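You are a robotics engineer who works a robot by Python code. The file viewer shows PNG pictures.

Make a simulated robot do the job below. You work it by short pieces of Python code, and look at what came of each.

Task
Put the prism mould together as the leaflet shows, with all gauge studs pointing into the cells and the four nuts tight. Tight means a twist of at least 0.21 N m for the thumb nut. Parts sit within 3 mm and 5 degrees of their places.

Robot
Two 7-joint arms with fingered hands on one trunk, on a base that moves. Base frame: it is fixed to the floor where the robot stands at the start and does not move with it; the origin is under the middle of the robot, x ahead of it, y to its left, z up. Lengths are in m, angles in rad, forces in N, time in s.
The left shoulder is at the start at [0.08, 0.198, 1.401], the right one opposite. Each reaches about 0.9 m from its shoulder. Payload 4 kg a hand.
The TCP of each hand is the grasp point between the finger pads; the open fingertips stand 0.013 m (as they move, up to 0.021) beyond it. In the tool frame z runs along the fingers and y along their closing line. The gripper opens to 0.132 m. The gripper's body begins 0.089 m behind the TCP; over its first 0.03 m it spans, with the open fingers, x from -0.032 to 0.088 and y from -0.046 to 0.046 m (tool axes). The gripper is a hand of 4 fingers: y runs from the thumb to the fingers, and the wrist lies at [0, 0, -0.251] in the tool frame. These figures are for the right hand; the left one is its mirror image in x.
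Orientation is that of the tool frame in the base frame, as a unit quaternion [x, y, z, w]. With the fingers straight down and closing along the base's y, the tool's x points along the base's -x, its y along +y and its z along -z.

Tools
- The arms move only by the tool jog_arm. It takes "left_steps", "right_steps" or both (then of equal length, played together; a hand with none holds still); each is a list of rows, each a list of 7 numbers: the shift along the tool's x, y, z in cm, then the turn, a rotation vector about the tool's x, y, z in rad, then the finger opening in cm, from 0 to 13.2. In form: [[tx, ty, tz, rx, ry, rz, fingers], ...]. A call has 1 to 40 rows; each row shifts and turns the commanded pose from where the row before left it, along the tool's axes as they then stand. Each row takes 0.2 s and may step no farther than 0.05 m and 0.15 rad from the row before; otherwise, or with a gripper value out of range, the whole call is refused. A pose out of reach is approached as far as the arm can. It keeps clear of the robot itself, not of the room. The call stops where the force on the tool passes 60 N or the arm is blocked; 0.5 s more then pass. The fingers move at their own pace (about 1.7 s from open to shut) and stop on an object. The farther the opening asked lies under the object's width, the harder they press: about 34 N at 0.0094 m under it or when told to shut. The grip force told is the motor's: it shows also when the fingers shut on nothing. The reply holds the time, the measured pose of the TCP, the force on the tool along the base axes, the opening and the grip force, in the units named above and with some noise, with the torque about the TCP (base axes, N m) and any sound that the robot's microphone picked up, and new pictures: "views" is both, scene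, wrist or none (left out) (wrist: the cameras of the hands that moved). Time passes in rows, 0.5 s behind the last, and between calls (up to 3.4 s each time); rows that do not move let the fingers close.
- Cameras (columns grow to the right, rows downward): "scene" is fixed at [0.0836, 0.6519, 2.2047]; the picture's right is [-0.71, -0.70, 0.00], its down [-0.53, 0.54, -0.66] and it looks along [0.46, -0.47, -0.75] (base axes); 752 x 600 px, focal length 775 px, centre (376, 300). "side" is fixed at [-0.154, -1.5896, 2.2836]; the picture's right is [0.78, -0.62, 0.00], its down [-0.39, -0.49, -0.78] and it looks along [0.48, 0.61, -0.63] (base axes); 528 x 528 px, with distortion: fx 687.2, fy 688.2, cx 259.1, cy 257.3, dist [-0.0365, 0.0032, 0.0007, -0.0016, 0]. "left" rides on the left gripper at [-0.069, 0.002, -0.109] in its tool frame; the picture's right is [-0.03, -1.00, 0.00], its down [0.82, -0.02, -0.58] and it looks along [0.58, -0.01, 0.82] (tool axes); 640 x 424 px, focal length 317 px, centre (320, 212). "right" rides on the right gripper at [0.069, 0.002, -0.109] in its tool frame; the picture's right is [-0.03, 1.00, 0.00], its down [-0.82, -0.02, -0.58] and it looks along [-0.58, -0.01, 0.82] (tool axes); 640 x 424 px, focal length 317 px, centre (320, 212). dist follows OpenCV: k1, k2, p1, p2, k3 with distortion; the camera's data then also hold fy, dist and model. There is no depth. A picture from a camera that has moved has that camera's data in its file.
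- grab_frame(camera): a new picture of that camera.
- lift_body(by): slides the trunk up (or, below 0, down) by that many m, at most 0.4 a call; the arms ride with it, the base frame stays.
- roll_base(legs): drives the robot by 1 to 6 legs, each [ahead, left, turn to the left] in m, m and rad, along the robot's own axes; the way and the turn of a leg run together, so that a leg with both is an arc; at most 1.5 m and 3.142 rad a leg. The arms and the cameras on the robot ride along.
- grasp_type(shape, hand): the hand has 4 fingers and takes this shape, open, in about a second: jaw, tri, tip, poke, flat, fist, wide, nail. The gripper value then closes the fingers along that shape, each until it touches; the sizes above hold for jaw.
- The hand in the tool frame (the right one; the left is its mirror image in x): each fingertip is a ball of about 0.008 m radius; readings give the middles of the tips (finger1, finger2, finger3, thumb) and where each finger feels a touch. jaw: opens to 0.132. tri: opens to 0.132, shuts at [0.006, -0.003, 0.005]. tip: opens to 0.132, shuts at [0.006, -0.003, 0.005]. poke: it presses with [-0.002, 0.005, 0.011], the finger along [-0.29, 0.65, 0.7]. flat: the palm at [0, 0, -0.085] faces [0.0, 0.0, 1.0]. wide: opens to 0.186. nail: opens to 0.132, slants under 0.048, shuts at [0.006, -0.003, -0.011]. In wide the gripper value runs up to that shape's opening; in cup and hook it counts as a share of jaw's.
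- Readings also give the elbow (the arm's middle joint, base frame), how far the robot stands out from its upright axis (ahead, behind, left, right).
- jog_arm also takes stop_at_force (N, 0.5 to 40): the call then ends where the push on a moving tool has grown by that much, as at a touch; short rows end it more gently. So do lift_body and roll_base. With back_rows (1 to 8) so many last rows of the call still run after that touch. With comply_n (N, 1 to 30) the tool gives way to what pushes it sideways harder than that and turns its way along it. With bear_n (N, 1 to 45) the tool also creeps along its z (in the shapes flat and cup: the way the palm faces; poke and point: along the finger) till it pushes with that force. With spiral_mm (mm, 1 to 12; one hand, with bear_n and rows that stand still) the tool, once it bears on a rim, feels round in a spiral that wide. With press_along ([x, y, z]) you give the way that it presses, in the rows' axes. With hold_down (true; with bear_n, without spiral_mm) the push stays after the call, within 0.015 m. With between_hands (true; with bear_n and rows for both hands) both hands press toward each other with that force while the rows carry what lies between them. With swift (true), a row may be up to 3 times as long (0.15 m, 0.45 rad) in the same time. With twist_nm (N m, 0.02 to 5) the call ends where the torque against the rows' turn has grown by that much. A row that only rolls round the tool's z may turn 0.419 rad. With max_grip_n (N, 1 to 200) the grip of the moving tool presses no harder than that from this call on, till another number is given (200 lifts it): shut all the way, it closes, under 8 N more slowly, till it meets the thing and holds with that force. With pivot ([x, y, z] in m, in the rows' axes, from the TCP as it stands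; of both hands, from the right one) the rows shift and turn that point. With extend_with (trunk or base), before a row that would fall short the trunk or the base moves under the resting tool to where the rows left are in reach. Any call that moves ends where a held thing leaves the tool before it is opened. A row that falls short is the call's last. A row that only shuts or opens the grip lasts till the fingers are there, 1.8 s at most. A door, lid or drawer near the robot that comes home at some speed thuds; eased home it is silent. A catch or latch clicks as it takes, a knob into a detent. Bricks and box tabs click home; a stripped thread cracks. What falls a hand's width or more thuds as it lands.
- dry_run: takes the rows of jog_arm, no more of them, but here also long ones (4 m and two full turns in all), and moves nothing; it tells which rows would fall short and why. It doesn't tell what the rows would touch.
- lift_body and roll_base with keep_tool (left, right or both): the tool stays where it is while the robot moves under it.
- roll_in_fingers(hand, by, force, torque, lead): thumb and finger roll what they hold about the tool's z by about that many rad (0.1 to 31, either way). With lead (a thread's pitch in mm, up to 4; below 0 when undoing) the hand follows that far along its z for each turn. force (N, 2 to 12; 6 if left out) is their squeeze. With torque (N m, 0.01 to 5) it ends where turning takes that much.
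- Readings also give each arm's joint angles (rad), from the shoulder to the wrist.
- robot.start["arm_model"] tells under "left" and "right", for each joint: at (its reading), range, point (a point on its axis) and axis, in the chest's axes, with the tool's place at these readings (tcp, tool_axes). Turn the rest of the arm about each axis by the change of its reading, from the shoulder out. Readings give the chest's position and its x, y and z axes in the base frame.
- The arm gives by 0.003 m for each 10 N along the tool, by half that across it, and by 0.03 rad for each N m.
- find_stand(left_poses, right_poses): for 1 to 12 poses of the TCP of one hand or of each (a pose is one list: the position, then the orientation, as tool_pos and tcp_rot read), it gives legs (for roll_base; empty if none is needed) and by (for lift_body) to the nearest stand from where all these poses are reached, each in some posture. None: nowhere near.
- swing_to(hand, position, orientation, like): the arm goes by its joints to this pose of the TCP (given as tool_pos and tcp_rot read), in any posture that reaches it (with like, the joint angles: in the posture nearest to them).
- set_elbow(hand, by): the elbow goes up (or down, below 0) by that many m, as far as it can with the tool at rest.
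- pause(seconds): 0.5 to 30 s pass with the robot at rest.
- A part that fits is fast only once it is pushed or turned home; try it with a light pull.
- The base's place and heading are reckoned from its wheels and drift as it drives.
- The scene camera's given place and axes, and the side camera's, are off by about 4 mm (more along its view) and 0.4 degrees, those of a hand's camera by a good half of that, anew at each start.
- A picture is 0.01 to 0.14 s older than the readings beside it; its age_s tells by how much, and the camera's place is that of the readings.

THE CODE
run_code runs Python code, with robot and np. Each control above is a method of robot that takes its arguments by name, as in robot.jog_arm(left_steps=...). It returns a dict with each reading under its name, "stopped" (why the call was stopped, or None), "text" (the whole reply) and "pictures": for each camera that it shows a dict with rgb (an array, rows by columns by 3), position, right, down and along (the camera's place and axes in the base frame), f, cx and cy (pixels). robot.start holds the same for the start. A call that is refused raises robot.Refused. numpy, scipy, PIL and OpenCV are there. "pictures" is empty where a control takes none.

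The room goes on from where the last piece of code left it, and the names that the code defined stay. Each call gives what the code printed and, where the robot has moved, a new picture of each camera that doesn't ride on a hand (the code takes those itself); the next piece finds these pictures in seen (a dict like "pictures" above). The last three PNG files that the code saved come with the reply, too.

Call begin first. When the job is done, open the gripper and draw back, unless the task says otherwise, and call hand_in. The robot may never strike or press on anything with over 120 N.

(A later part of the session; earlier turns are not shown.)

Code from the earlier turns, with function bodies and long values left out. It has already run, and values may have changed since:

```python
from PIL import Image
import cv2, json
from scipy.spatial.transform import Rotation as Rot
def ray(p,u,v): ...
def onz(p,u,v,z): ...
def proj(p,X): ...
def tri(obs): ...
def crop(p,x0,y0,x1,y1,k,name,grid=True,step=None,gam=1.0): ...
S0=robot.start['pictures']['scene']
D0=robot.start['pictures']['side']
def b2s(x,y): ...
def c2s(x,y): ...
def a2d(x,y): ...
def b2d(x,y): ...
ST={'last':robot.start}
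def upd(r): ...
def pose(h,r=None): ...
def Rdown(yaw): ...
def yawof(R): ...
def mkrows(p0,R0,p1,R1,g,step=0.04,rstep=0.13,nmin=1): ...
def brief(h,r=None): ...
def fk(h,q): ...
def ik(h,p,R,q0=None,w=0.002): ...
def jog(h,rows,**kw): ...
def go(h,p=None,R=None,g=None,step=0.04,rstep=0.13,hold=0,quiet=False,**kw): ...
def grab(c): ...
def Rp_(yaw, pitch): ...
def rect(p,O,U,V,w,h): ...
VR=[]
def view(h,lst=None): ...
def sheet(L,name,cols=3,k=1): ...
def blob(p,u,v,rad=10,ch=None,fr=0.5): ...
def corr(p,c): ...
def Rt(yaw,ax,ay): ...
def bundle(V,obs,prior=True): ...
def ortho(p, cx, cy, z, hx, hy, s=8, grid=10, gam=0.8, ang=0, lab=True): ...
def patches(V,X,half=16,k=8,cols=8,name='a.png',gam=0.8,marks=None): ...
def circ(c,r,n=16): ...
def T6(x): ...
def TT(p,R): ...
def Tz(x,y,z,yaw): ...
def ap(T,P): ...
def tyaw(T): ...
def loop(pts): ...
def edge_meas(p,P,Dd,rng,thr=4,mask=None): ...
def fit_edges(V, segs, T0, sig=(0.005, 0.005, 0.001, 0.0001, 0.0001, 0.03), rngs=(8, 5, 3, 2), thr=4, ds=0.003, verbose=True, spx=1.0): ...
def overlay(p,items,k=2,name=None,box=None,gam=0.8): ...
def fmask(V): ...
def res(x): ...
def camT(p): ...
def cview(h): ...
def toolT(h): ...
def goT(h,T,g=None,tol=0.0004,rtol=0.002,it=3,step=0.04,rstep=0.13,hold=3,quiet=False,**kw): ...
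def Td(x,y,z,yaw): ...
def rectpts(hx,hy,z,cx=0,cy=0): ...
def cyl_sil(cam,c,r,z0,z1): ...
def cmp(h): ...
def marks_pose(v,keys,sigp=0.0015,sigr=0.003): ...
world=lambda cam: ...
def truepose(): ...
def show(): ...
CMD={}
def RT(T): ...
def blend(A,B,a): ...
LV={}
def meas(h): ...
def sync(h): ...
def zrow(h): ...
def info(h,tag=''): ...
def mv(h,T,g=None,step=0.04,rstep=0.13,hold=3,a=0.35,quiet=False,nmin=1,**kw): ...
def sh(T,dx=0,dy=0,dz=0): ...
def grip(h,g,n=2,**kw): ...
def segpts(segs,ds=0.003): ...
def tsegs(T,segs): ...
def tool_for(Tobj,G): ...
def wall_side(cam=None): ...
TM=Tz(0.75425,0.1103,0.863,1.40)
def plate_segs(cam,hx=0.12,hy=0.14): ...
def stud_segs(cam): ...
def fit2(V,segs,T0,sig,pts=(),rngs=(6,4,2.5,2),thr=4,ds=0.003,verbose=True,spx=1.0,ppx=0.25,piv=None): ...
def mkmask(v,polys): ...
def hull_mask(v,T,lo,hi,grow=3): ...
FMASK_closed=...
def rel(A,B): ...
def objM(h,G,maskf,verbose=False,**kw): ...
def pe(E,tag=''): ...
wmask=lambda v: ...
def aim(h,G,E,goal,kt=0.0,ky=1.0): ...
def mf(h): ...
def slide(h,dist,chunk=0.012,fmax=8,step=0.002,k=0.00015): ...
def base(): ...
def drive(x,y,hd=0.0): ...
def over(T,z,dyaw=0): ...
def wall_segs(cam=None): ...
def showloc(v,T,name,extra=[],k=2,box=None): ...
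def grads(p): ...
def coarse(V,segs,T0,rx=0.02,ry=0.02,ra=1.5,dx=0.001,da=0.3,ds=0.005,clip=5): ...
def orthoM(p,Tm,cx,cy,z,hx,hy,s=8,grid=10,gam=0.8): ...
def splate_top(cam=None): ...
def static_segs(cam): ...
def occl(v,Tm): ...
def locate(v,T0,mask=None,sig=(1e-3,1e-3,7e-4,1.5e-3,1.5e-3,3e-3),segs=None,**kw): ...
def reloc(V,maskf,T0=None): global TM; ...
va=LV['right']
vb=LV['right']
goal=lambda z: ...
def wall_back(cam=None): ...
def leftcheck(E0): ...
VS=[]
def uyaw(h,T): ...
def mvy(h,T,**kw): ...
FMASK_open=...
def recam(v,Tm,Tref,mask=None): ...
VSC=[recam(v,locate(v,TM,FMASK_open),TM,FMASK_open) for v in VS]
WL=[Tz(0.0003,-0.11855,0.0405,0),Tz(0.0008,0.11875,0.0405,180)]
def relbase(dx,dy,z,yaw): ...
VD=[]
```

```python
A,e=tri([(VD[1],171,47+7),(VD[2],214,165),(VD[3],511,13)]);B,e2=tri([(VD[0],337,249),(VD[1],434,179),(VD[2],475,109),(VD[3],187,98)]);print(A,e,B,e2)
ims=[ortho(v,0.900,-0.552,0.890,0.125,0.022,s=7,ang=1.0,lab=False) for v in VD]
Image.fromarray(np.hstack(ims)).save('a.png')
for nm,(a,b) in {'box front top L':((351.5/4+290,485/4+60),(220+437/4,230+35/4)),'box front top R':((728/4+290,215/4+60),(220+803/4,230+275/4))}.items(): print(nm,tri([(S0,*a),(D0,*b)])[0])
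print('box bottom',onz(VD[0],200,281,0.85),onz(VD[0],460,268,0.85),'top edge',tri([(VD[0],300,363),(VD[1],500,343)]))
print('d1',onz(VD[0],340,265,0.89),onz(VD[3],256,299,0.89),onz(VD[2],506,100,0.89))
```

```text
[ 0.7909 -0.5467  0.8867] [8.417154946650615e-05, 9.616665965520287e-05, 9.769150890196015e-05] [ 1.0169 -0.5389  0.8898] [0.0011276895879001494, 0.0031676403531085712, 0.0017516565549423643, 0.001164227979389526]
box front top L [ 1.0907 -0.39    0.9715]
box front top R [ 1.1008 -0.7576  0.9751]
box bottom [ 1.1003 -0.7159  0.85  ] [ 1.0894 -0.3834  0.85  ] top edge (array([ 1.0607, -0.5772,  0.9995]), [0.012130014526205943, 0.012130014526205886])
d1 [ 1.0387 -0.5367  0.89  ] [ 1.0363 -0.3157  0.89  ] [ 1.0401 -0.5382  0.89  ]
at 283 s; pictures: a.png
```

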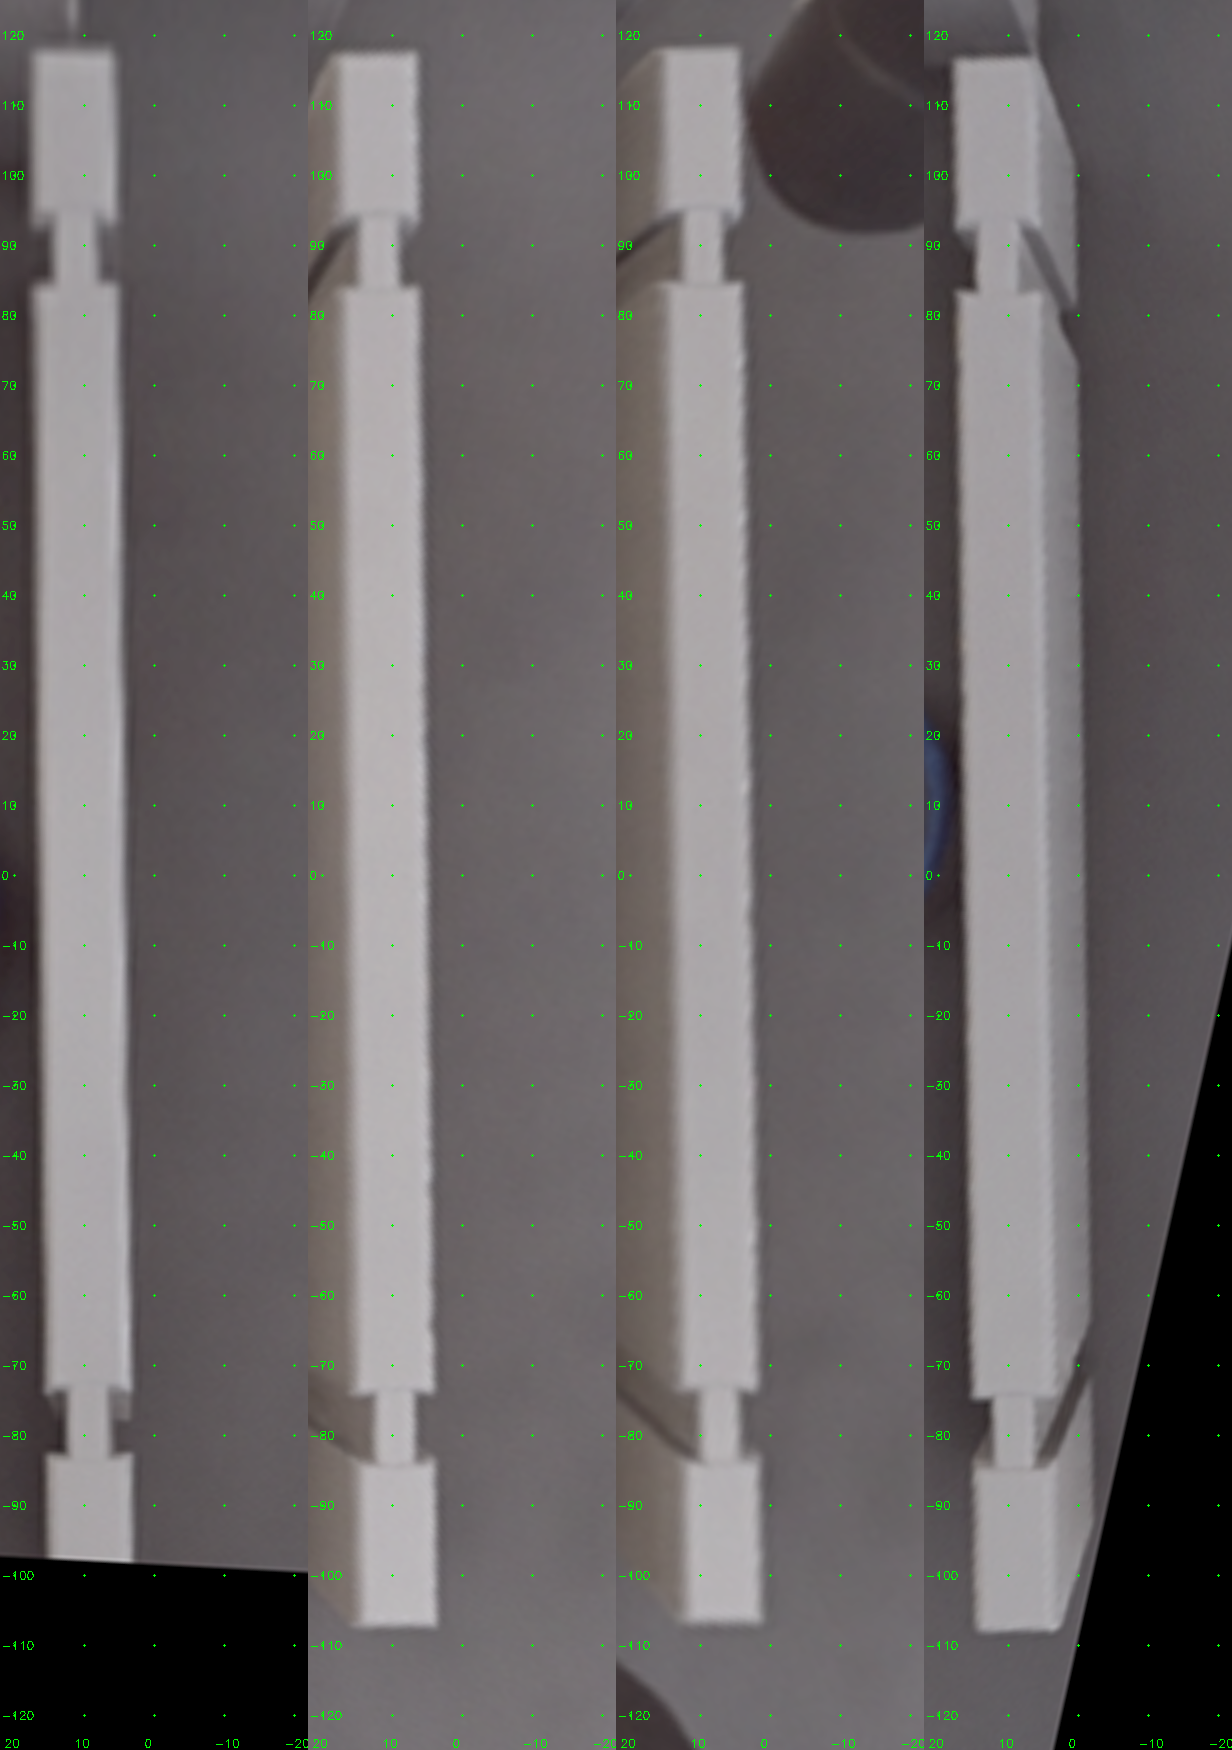

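```python
def div_segs(cam=None,L=0.113):
    s=[]
    for sy in(1,-1):
        s.append(((-.077,sy*.0059,0),(.077,sy*.0059,0),30))
        for sx in(1,-1):
            s.append(((sx*.091,sy*.0059,0),(sx*(L-.002),sy*.0059,0),5))
            s.append(((sx*.0805,sy*.003,0),(sx*.0875,sy*.003,0),3))
            s.append(((sx*.0793,sy*.0036,0),(sx*.0793,sy*.0052,0),4));s.append(((sx*.0892,sy*.0036,0),(sx*.0892,sy*.0052,0),4))
    for sx in(1,-1): s.append(((sx*L,-.0045,0),(sx*L,.0045,0),10))
    return s
FMASK_mid=cv2.dilate((FMASK_open|FMASK_closed).astype(np.uint8),np.ones((5,5),np.uint8))>0
TD=Tz(0.905,-0.5425,0.8885,1.6)
TD=fit2(VD,div_segs,TD,(3e-3,3e-3,2e-3,1e-4,1e-3,0.02),rngs=(4,3,2));print(TD[:3,3],tyaw(TD))
mv('right',over(TD,0.96),g=0.04)
mv('right',over(TD,0.912))
v=LV['right'];TD=fit2([v],div_segs,TD,(2e-3,2e-3,7e-4,1e-4,1e-3,0.01));print(TD[:3,3],tyaw(TD));pe(np.linalg.inv(v['T'])@TD)
overlay(v,[(TD,div_segs)],name='a.png')
Image.fromarray(np.hstack([orthoM(w,TD,0,0,0,0.125,0.015,s=7) for w in VD+[v]])).save('b.png')
```

```text
fit: n 512 pts 0 inl 363 med 0.35 dx mm [-0.06  0.88  1.02] deg [0.   0.01 0.13] sd [0.09 0.05 0.16 0.01 0.05 0.04]
[ 0.9049 -0.5416  0.8895] 1.7273586216874892
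 right p [ 905.7 -541.3  960.9] yaw 1.70 tilt [1. 2.] F [0.5, 0.0, 0.2] T [-0.03, 0.01, -0.03] gap 39.7 gf 0 
 right p [ 906.1 -538.6  913.2] yaw 1.79 tilt [1. 1.] F [0.1, 0.1, -0.8] T [-0.01, 0.0, 0.01] gap 39.7 gf 0 
  fit: n 96 pts 0 inl 93 med 0.15 dx mm [-0.28  0.    0.1 ] deg [0.  0.  0.1] sd [0.71 0.06 0.55 0.01 0.06 0.07]
[ 0.9046 -0.5416  0.8896] 1.8290733183238514
 [ 1.48 -2.47 23.34] [  -0.01 -179.91   -0.09]
at 287 s; pictures: scene, side, a.png, b.png
```

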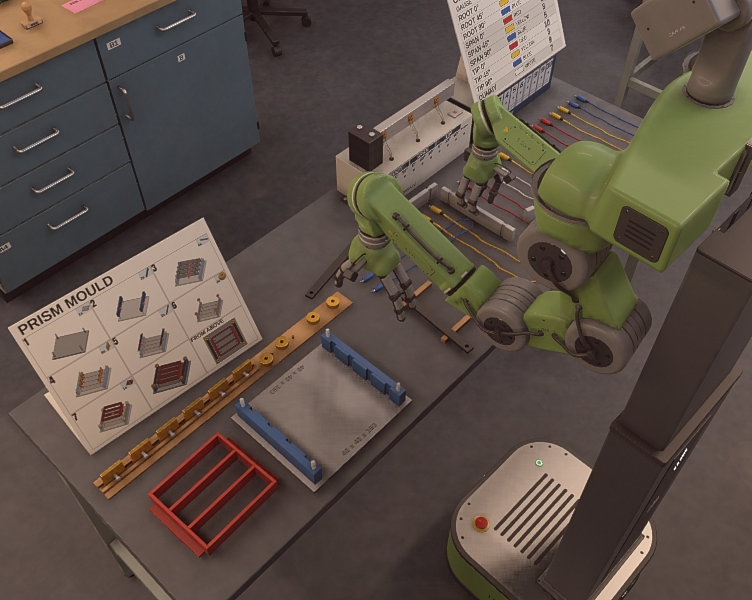

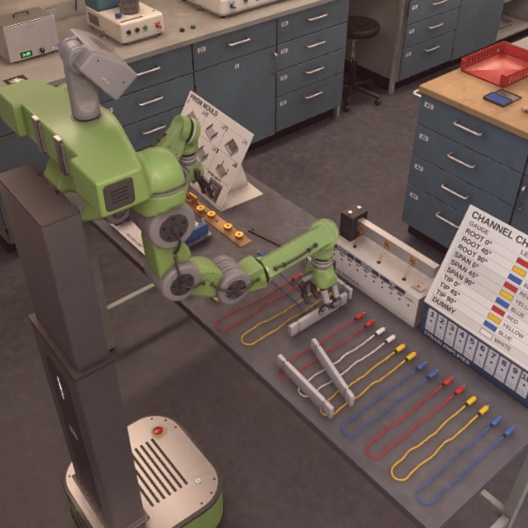

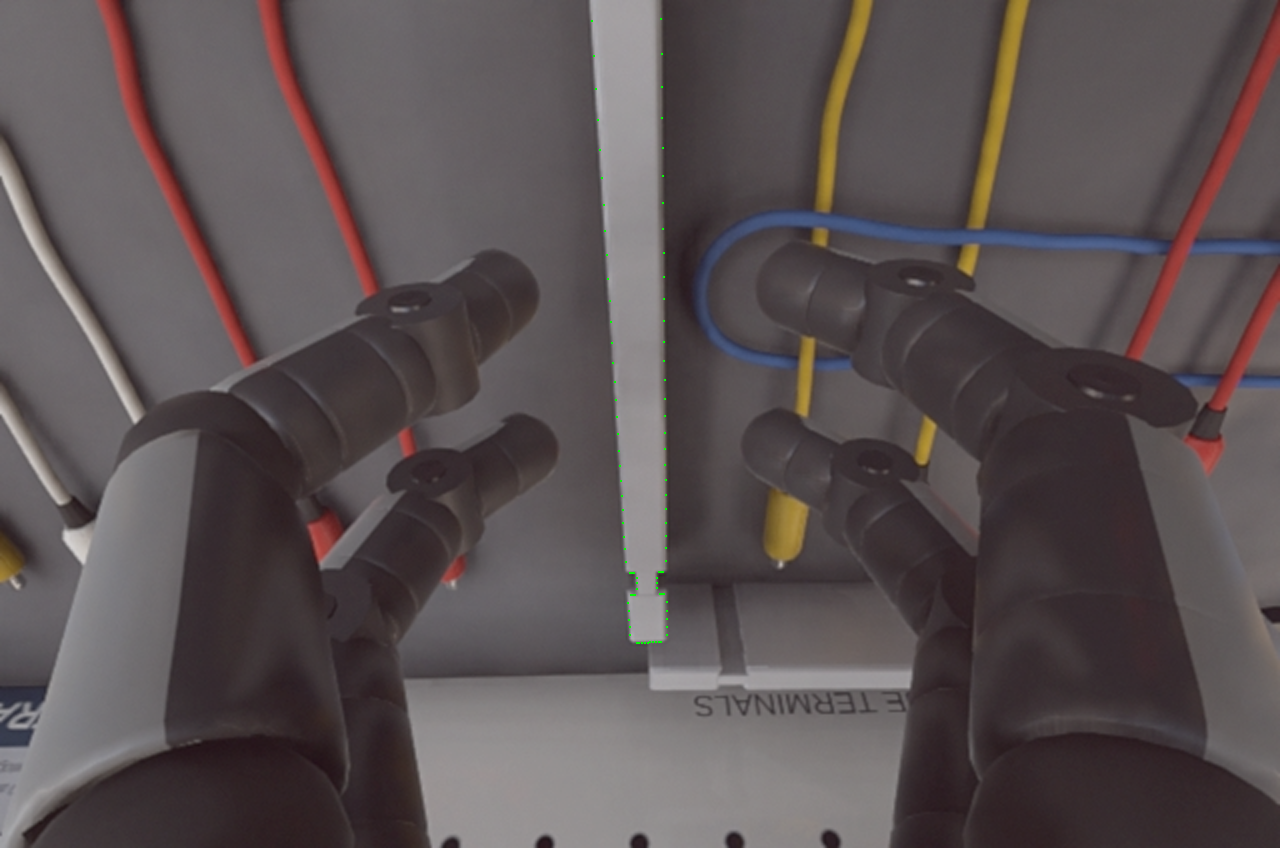

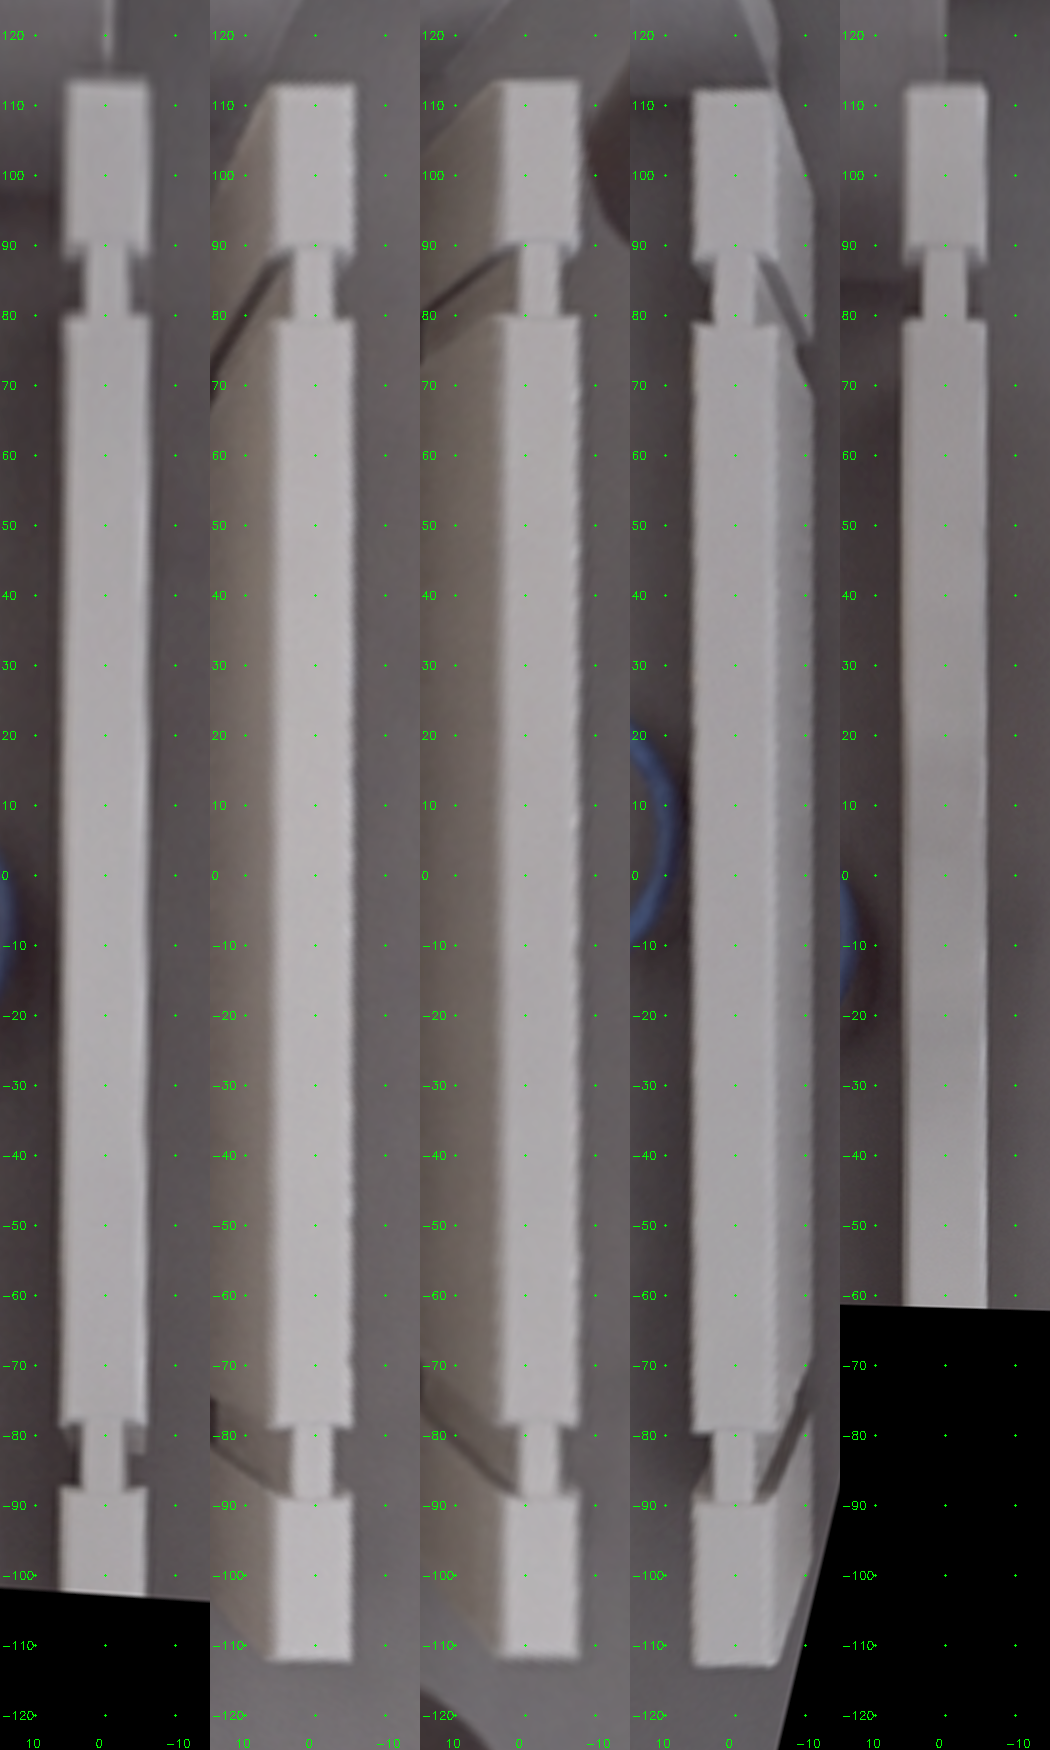

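```python
def div_segs(cam=None,L=0.1125):
    s=[]
    for sy in(1,-1):
        s.append(((-.077,sy*.0059,0),(.077,sy*.0059,0),30))
        for sx in(1,-1):
            s.append(((sx*.091,sy*.0059,0),(sx*(L-.002),sy*.0059,0),5))
            s.append(((sx*.0805,sy*.003,0),(sx*.0875,sy*.003,0),3))
            s.append(((sx*.079,sy*.0036,0),(sx*.079,sy*.0052,0),4))
    for sx in(1,-1): s.append(((sx*L,-.0045,0),(sx*L,.0045,0),12))
    return s
def see(h,segs,T0,sig=(2e-3,2e-3,7e-4,1e-4,1e-3,0.01),**kw):
    v=LV[h];T=fit2([v],segs,T0,sig,verbose=False,**kw);E=np.linalg.inv(v['T'])@T;print('  in tool',(E[:3,3]*1000).round(2),'yaw %.2f'%((tyaw(T)-yawof(RT(v['T']))+90)%180-90));return T,E
mv('right',over(TD,0.897),step=0.008,stop_at_force=6);TD,E=see('right',div_segs,TD)
mv('right',over(TD,0.8855),step=0.006,stop_at_force=6);TD,E=see('right',div_segs,TD)
grip('right',0.016,n=1);grip('right',0.0,n=3);T,G=see('right',div_segs,TD)
mv('right',sh(CMD['right'],dz=0.015),step=0.005,hold=3);T,G=see('right',div_segs,LV['right']['T']@G,sig=(5e-4,1e-3,5e-4,1e-4,1e-3,0.01))
mv('right',sh(CMD['right'],dx=-0.03,dz=0.12),step=0.025,hold=3);T,G=see('right',div_segs,LV['right']['T']@G,sig=(5e-4,1e-3,5e-4,1e-4,1e-3,0.01))
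overlay(LV['right'],[(T,div_segs)],name='a.png');print(ST['last']['right_fingertips'])
b=base();mv('right',relbase(0.44,-0.13,1.02,90),step=0.03,rstep=0.1)
mv('left',TT(relbase(0.44,0.12,1.06,90)[:3,3],Rt(90,-35,0)),hold=5)
vl=LV['left'];vr=cview('right');overlay(vl,[(vr['T']@G,div_segs)],name='b.png')
```

```text
right p [ 904.3 -541.5  897.2] yaw 1.74 tilt [2. 2.] F [0.2, 0.0, -0.1] T [0.0, -0.01, 0.0] gap 39.7 gf 0 
  in tool [-0.15  0.05  7.28] yaw 0.04
 right p [ 905.  -542.9  885. ] yaw 1.74 tilt [2. 1.] F [-0.3, 0.2, -0.2] T [0.0, 0.02, 0.0] gap 39.7 gf 0 
  in tool [-0.46 -0.27 -4.76] yaw 0.00
grip right p [ 904.9 -542.9  885. ] yaw 1.74 tilt [2. 1.] F [0.1, -0.4, 0.2] T [0.01, 0.0, -0.02] gap 15.5 gf 0 
grip right p [ 904.  -542.7  883.5] yaw 1.78 tilt [1. 1.] F [-0.1, 0.2, -1.3] T [0.03, -0.04, 0.01] gap 7.4 gf 34 
  in tool [ 0.61  0.7  -6.64] yaw -0.17
 right p [ 905.3 -541.1  899.8] yaw 1.71 tilt [1. 1.] F [0.7, -0.4, -7.1] T [-0.03, 0.01, 0.06] gap 7.3 gf 34 
  in tool [ 0.79  0.73 -6.18] yaw -0.23
 right p [ 873.2 -542.5 1021.1] yaw 1.74 tilt [1. 1.] F [-0.3, 0.9, -8.4] T [0.03, 0.02, 0.01] gap 7.4 gf 34 
  in tool [ 0.72  0.63 -6.07] yaw -0.27
[[0.018, 0.0115, 0.0048], [-0.0184, 0.0109, 0.0047], [-0.0178, -0.01, 0.004], [0.0192, -0.0097, 0.0038]]
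 right p [ 802.5 -435.2 1019.4] yaw 90.98 tilt [ 4. -1.] F [0.6, -0.1, -8.1] T [0.0, -0.01, -0.01] gap 7.4 gf 34 
 left p [ 802.2 -186.5 1059.7] yaw 90.00 tilt [  -3. -571.] F [0.5, 0.7, 0.4] T [-0.01, -0.01, 0.02] gap 131.7 gf 0
at 303 s; pictures: scene, side, a.png, b.png
```

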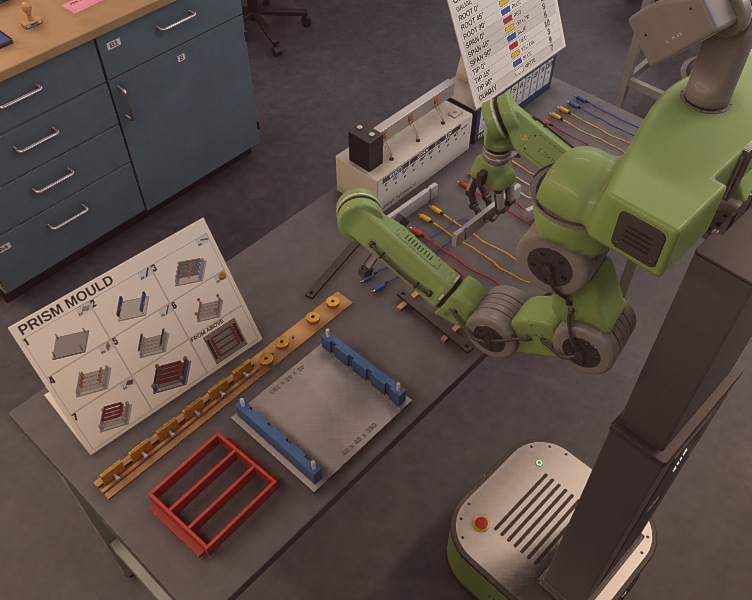

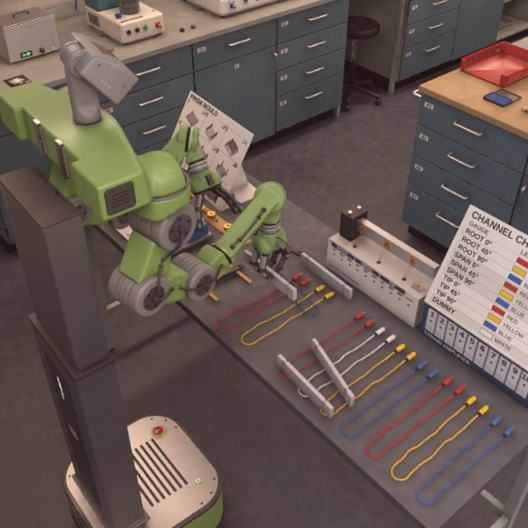

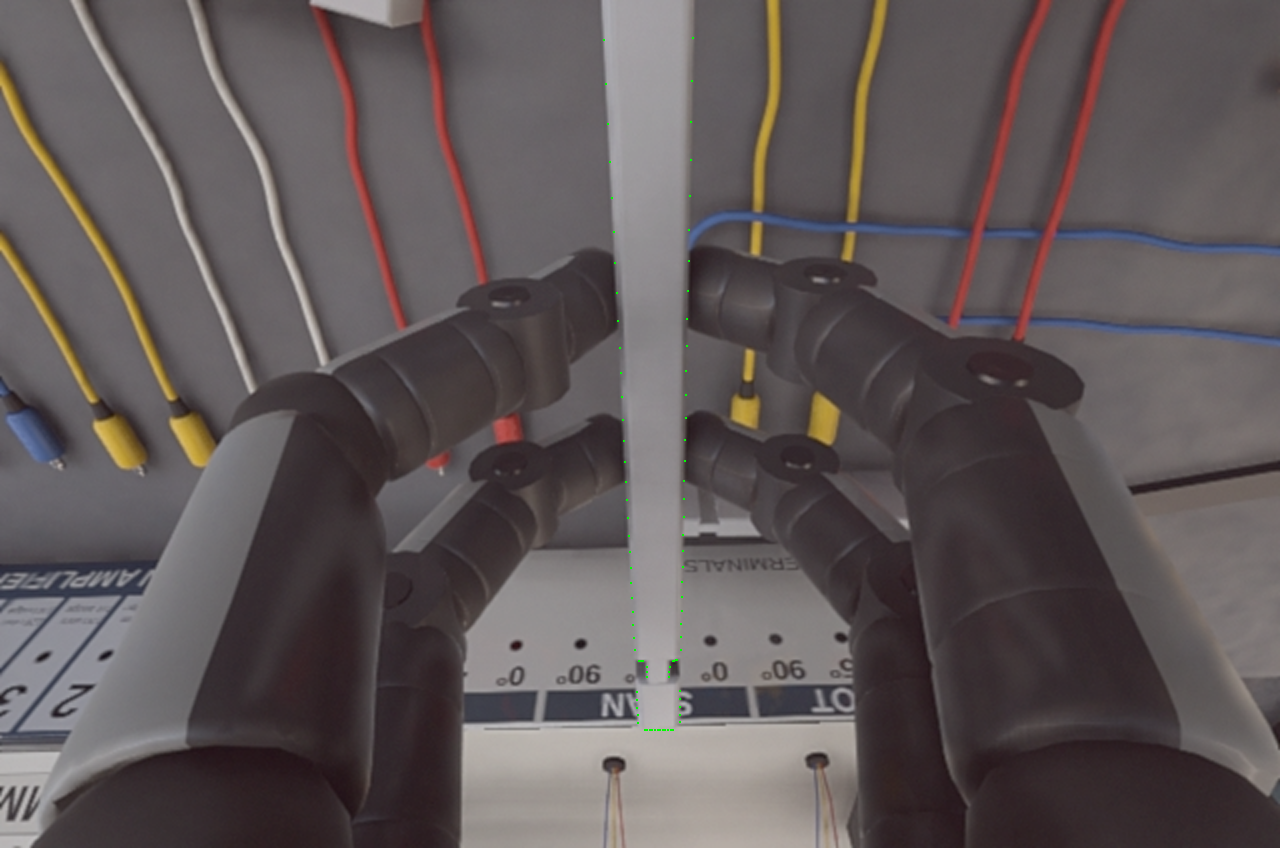

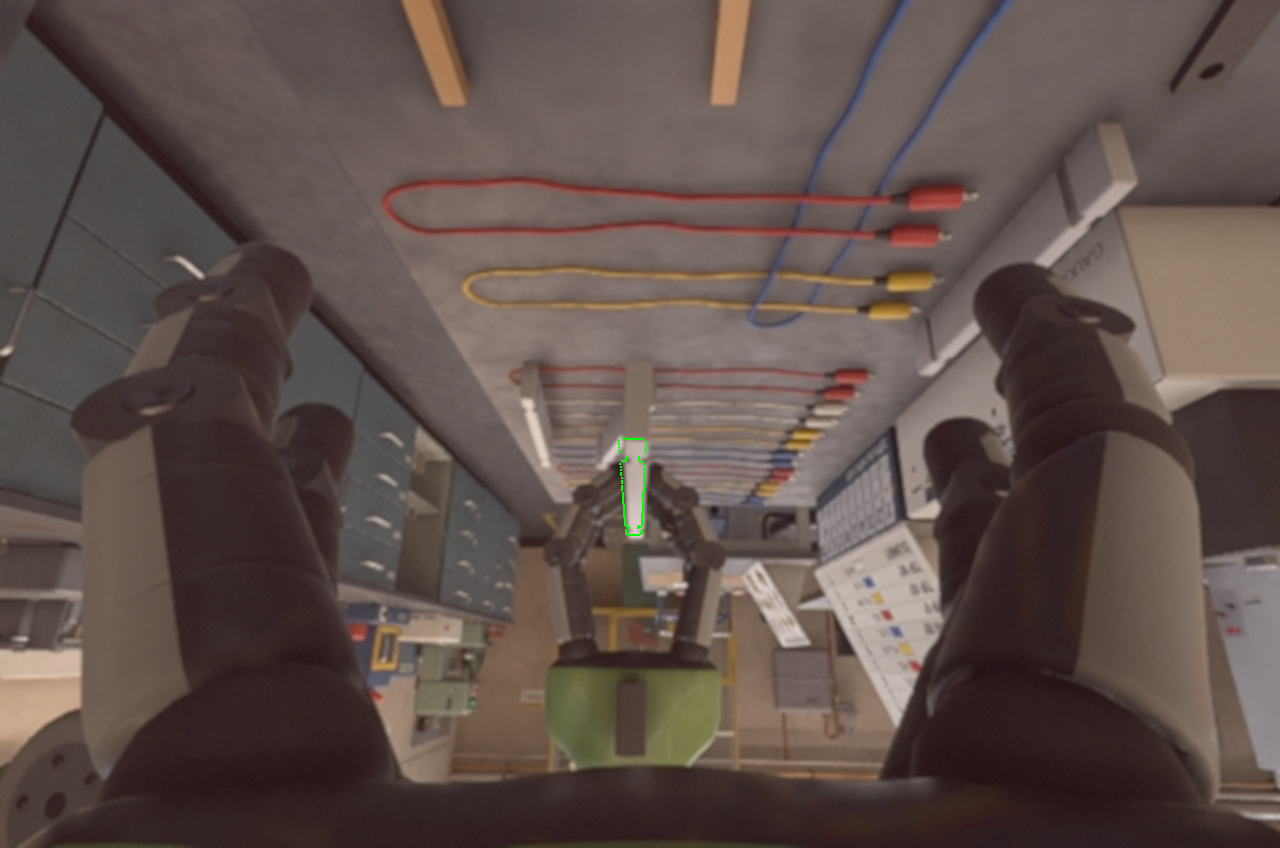

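```python
def profile(vl,Ttool,x=-0.022,s=6,hy=0.07,hz=0.075,cz=-0.04):
    # map: up = tool -z, left = tool y
    F=Ttool@TT([x,0,0],Rot.from_matrix(np.array([[0,0,-1],[0,1,0],[1,0,0]]).T))
    return orthoM(vl,F,-cz,0,0,hz,hy,s=s,gam=0.6)
Image.fromarray(profile(vl,vr['T'])).save('a.png')
mv('left',relbase(0.42,0.24,1.06,95))
drive(0.30,0.12)
dmask=lambda v: FMASK_closed2|hull_mask(v,v['T']@G,(-.113,-.006,-.04),(.113,.006,0),grow=2)
FMASK_closed2=mkmask(None,[[(0,424),(15,395),(115,200),(140,183),(170,180),(225,145),(255,135),(305,118),(315,165),(285,205),(315,203),(315,245),(275,275),(235,320),(235,424)],[(630,424),(625,400),(545,205),(542,175),(475,160),(438,125),(340,118),(340,168),(385,192),(340,202),(340,243),(380,268),(424,312),(424,424)]])
def static_segs(cam):
    s=plate_segs(cam)
    for T,sg in FIXED: s=s+tsegs(T,sg)
    return s
FIXED=[(WL[0],wall_segs()[:-32]),(WL[1],wall_segs()[:-32])];PLACED=[]
mv('right',Td(0.76,0.02,1.03,91.5),hold=4);va=LV['right']
mv('right',Td(0.80,0.115,0.99,91.5),hold=4);vb=LV['right']
reloc([va,vb],dmask)
overlay(va,[(TM,static_segs),(TM,stud_segs),(va['T']@G,div_segs)],name='b.png')
overlay(vb,[(TM,static_segs),(TM,stud_segs),(vb['T']@G,div_segs)],name='c.png')
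```

```text
>> left hand out of reach, approached as far as the arm can: row 5 (row 5: the arm would meet the robot's body; short by 0.025 m and 0.122 rad)
 left p [ 781.6  -89.8 1057.8] yaw 94.77 tilt [   8. -126.] F [0.4, -0.7, 0.4] T [-0.02, 0.02, 0.01] gap 131.7 gf 0 
Traceback (most recent call last):
  File "code43", line 7, in <module>
    mv('left',relbase(0.42,0.24,1.06,95))
    ~~^^^^^^^^^^^^^^^^^^^^^^^^^^^^^^^^^^^
  File "code19", line 25, in mv
    if 'out of reach' in r['text']: raise RuntimeError('out of reach')
                                    ^^^^^^^^^^^^^^^^^^^^^^^^^^^^^^^^^^
RuntimeError: out of reach
at 304 s; pictures: scene, side, a.png
```

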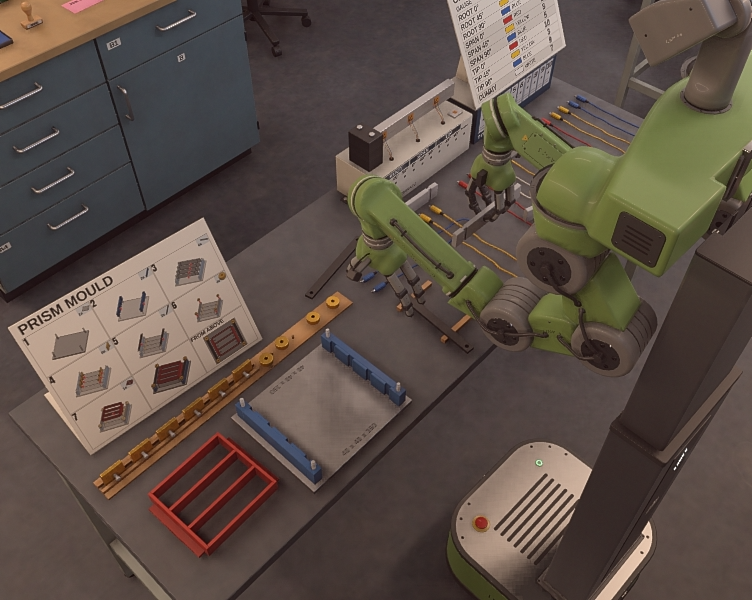

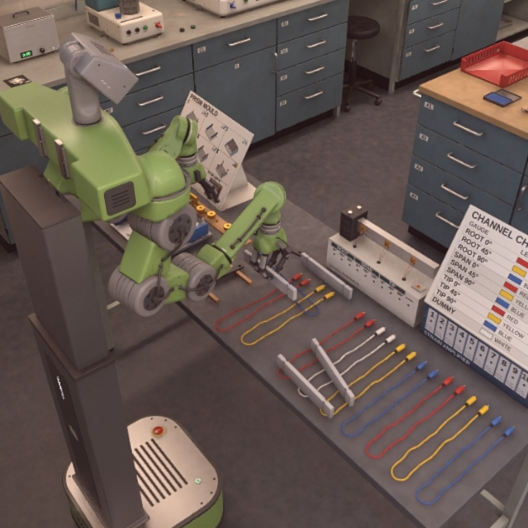

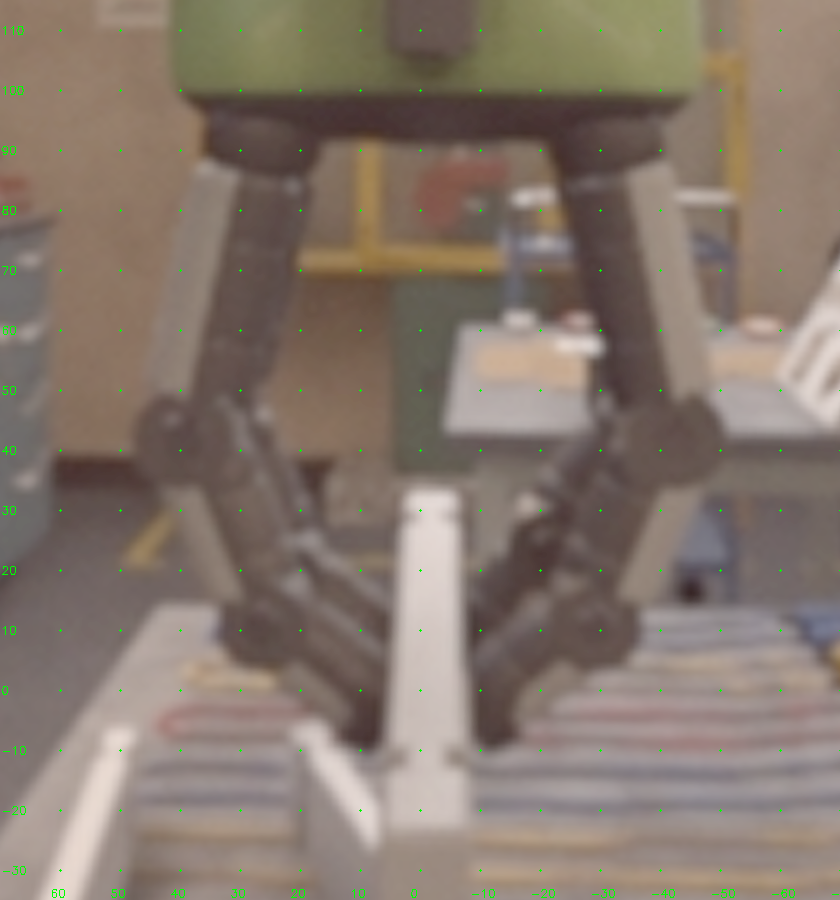

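```python
mv('left',relbase(0.48,0.24,1.05,100))
drive(0.30,0.12)
dmask=lambda v: FMASK_closed2|hull_mask(v,v['T']@G,(-.113,-.006,-.04),(.113,.006,0),grow=2)
FMASK_closed2=mkmask(None,[[(0,424),(15,395),(115,200),(140,183),(170,180),(225,145),(255,135),(305,118),(315,165),(285,205),(315,203),(315,245),(275,275),(235,320),(235,424)],[(630,424),(625,400),(545,205),(542,175),(475,160),(438,125),(340,118),(340,168),(385,192),(340,202),(340,243),(380,268),(424,312),(424,424)]])
def static_segs(cam):
    s=plate_segs(cam)
    for T,sg in FIXED: s=s+tsegs(T,sg)
    return s
FIXED=[(WL[0],wall_segs()[:-32]),(WL[1],wall_segs()[:-32])];PLACED=[]
mv('right',Td(0.76,0.02,1.03,91.5),hold=4);va=LV['right']
mv('right',Td(0.80,0.115,0.99,91.5),hold=4);vb=LV['right']
reloc([va,vb],dmask)
overlay(va,[(TM,static_segs),(TM,stud_segs),(va['T']@G,div_segs)],name='b.png')
overlay(vb,[(TM,static_segs),(TM,stud_segs),(vb['T']@G,div_segs)],name='c.png')
```

```text
left p [ 839.4  -64.7 1050.9] yaw 100.13 tilt [ 0. -1.] F [0.0, 0.5, -0.5] T [0.0, 0.02, 0.02] gap 131.7 gf 0 
drive [ 0.3109  0.1167 -0.033 ] None []
 right p [ 745.2  -18.9 1020.6] yaw 88.96 tilt [ 1. -2.] F [0.6, 0.3, -8.0] T [0.03, -0.01, 0.01] gap 7.1 gf 33 
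 left p [ 795.   351.4 1051. ] yaw 98.76 tilt [-2.  3.] F [0.3, 0.4, -0.1] T [0.0, 0.04, 0.01] gap 131.7 gf 0 
 right p [ 760.3   19.3 1031.4] yaw 91.48 tilt [3. 0.] F [0.4, 0.8, -8.0] T [0.03, -0.02, 0.01] gap 7.1 gf 34 
 right p [801.2 117.8 990. ] yaw 91.52 tilt [ 1. -1.] F [0.3, -1.0, -8.4] T [-0.02, 0.02, 0.02] gap 7.1 gf 34 
  coarse (np.float64(1823.4986889601055), array([-0.001,  0.002, -0.   ]), np.float64(0.6000000000000005))
  fit: n 122 pts 4 inl 122 med 0.15 dx mm [-0.45 -0.13  0.13] deg [ 0.01 -0.   -0.2 ] sd [0.22 0.25 0.12 0.04 0.04 0.07]
TM [0.758  0.1192 0.8628] 2.3917775926347526
at 314 s; pictures: scene, side, b.png, c.png
```

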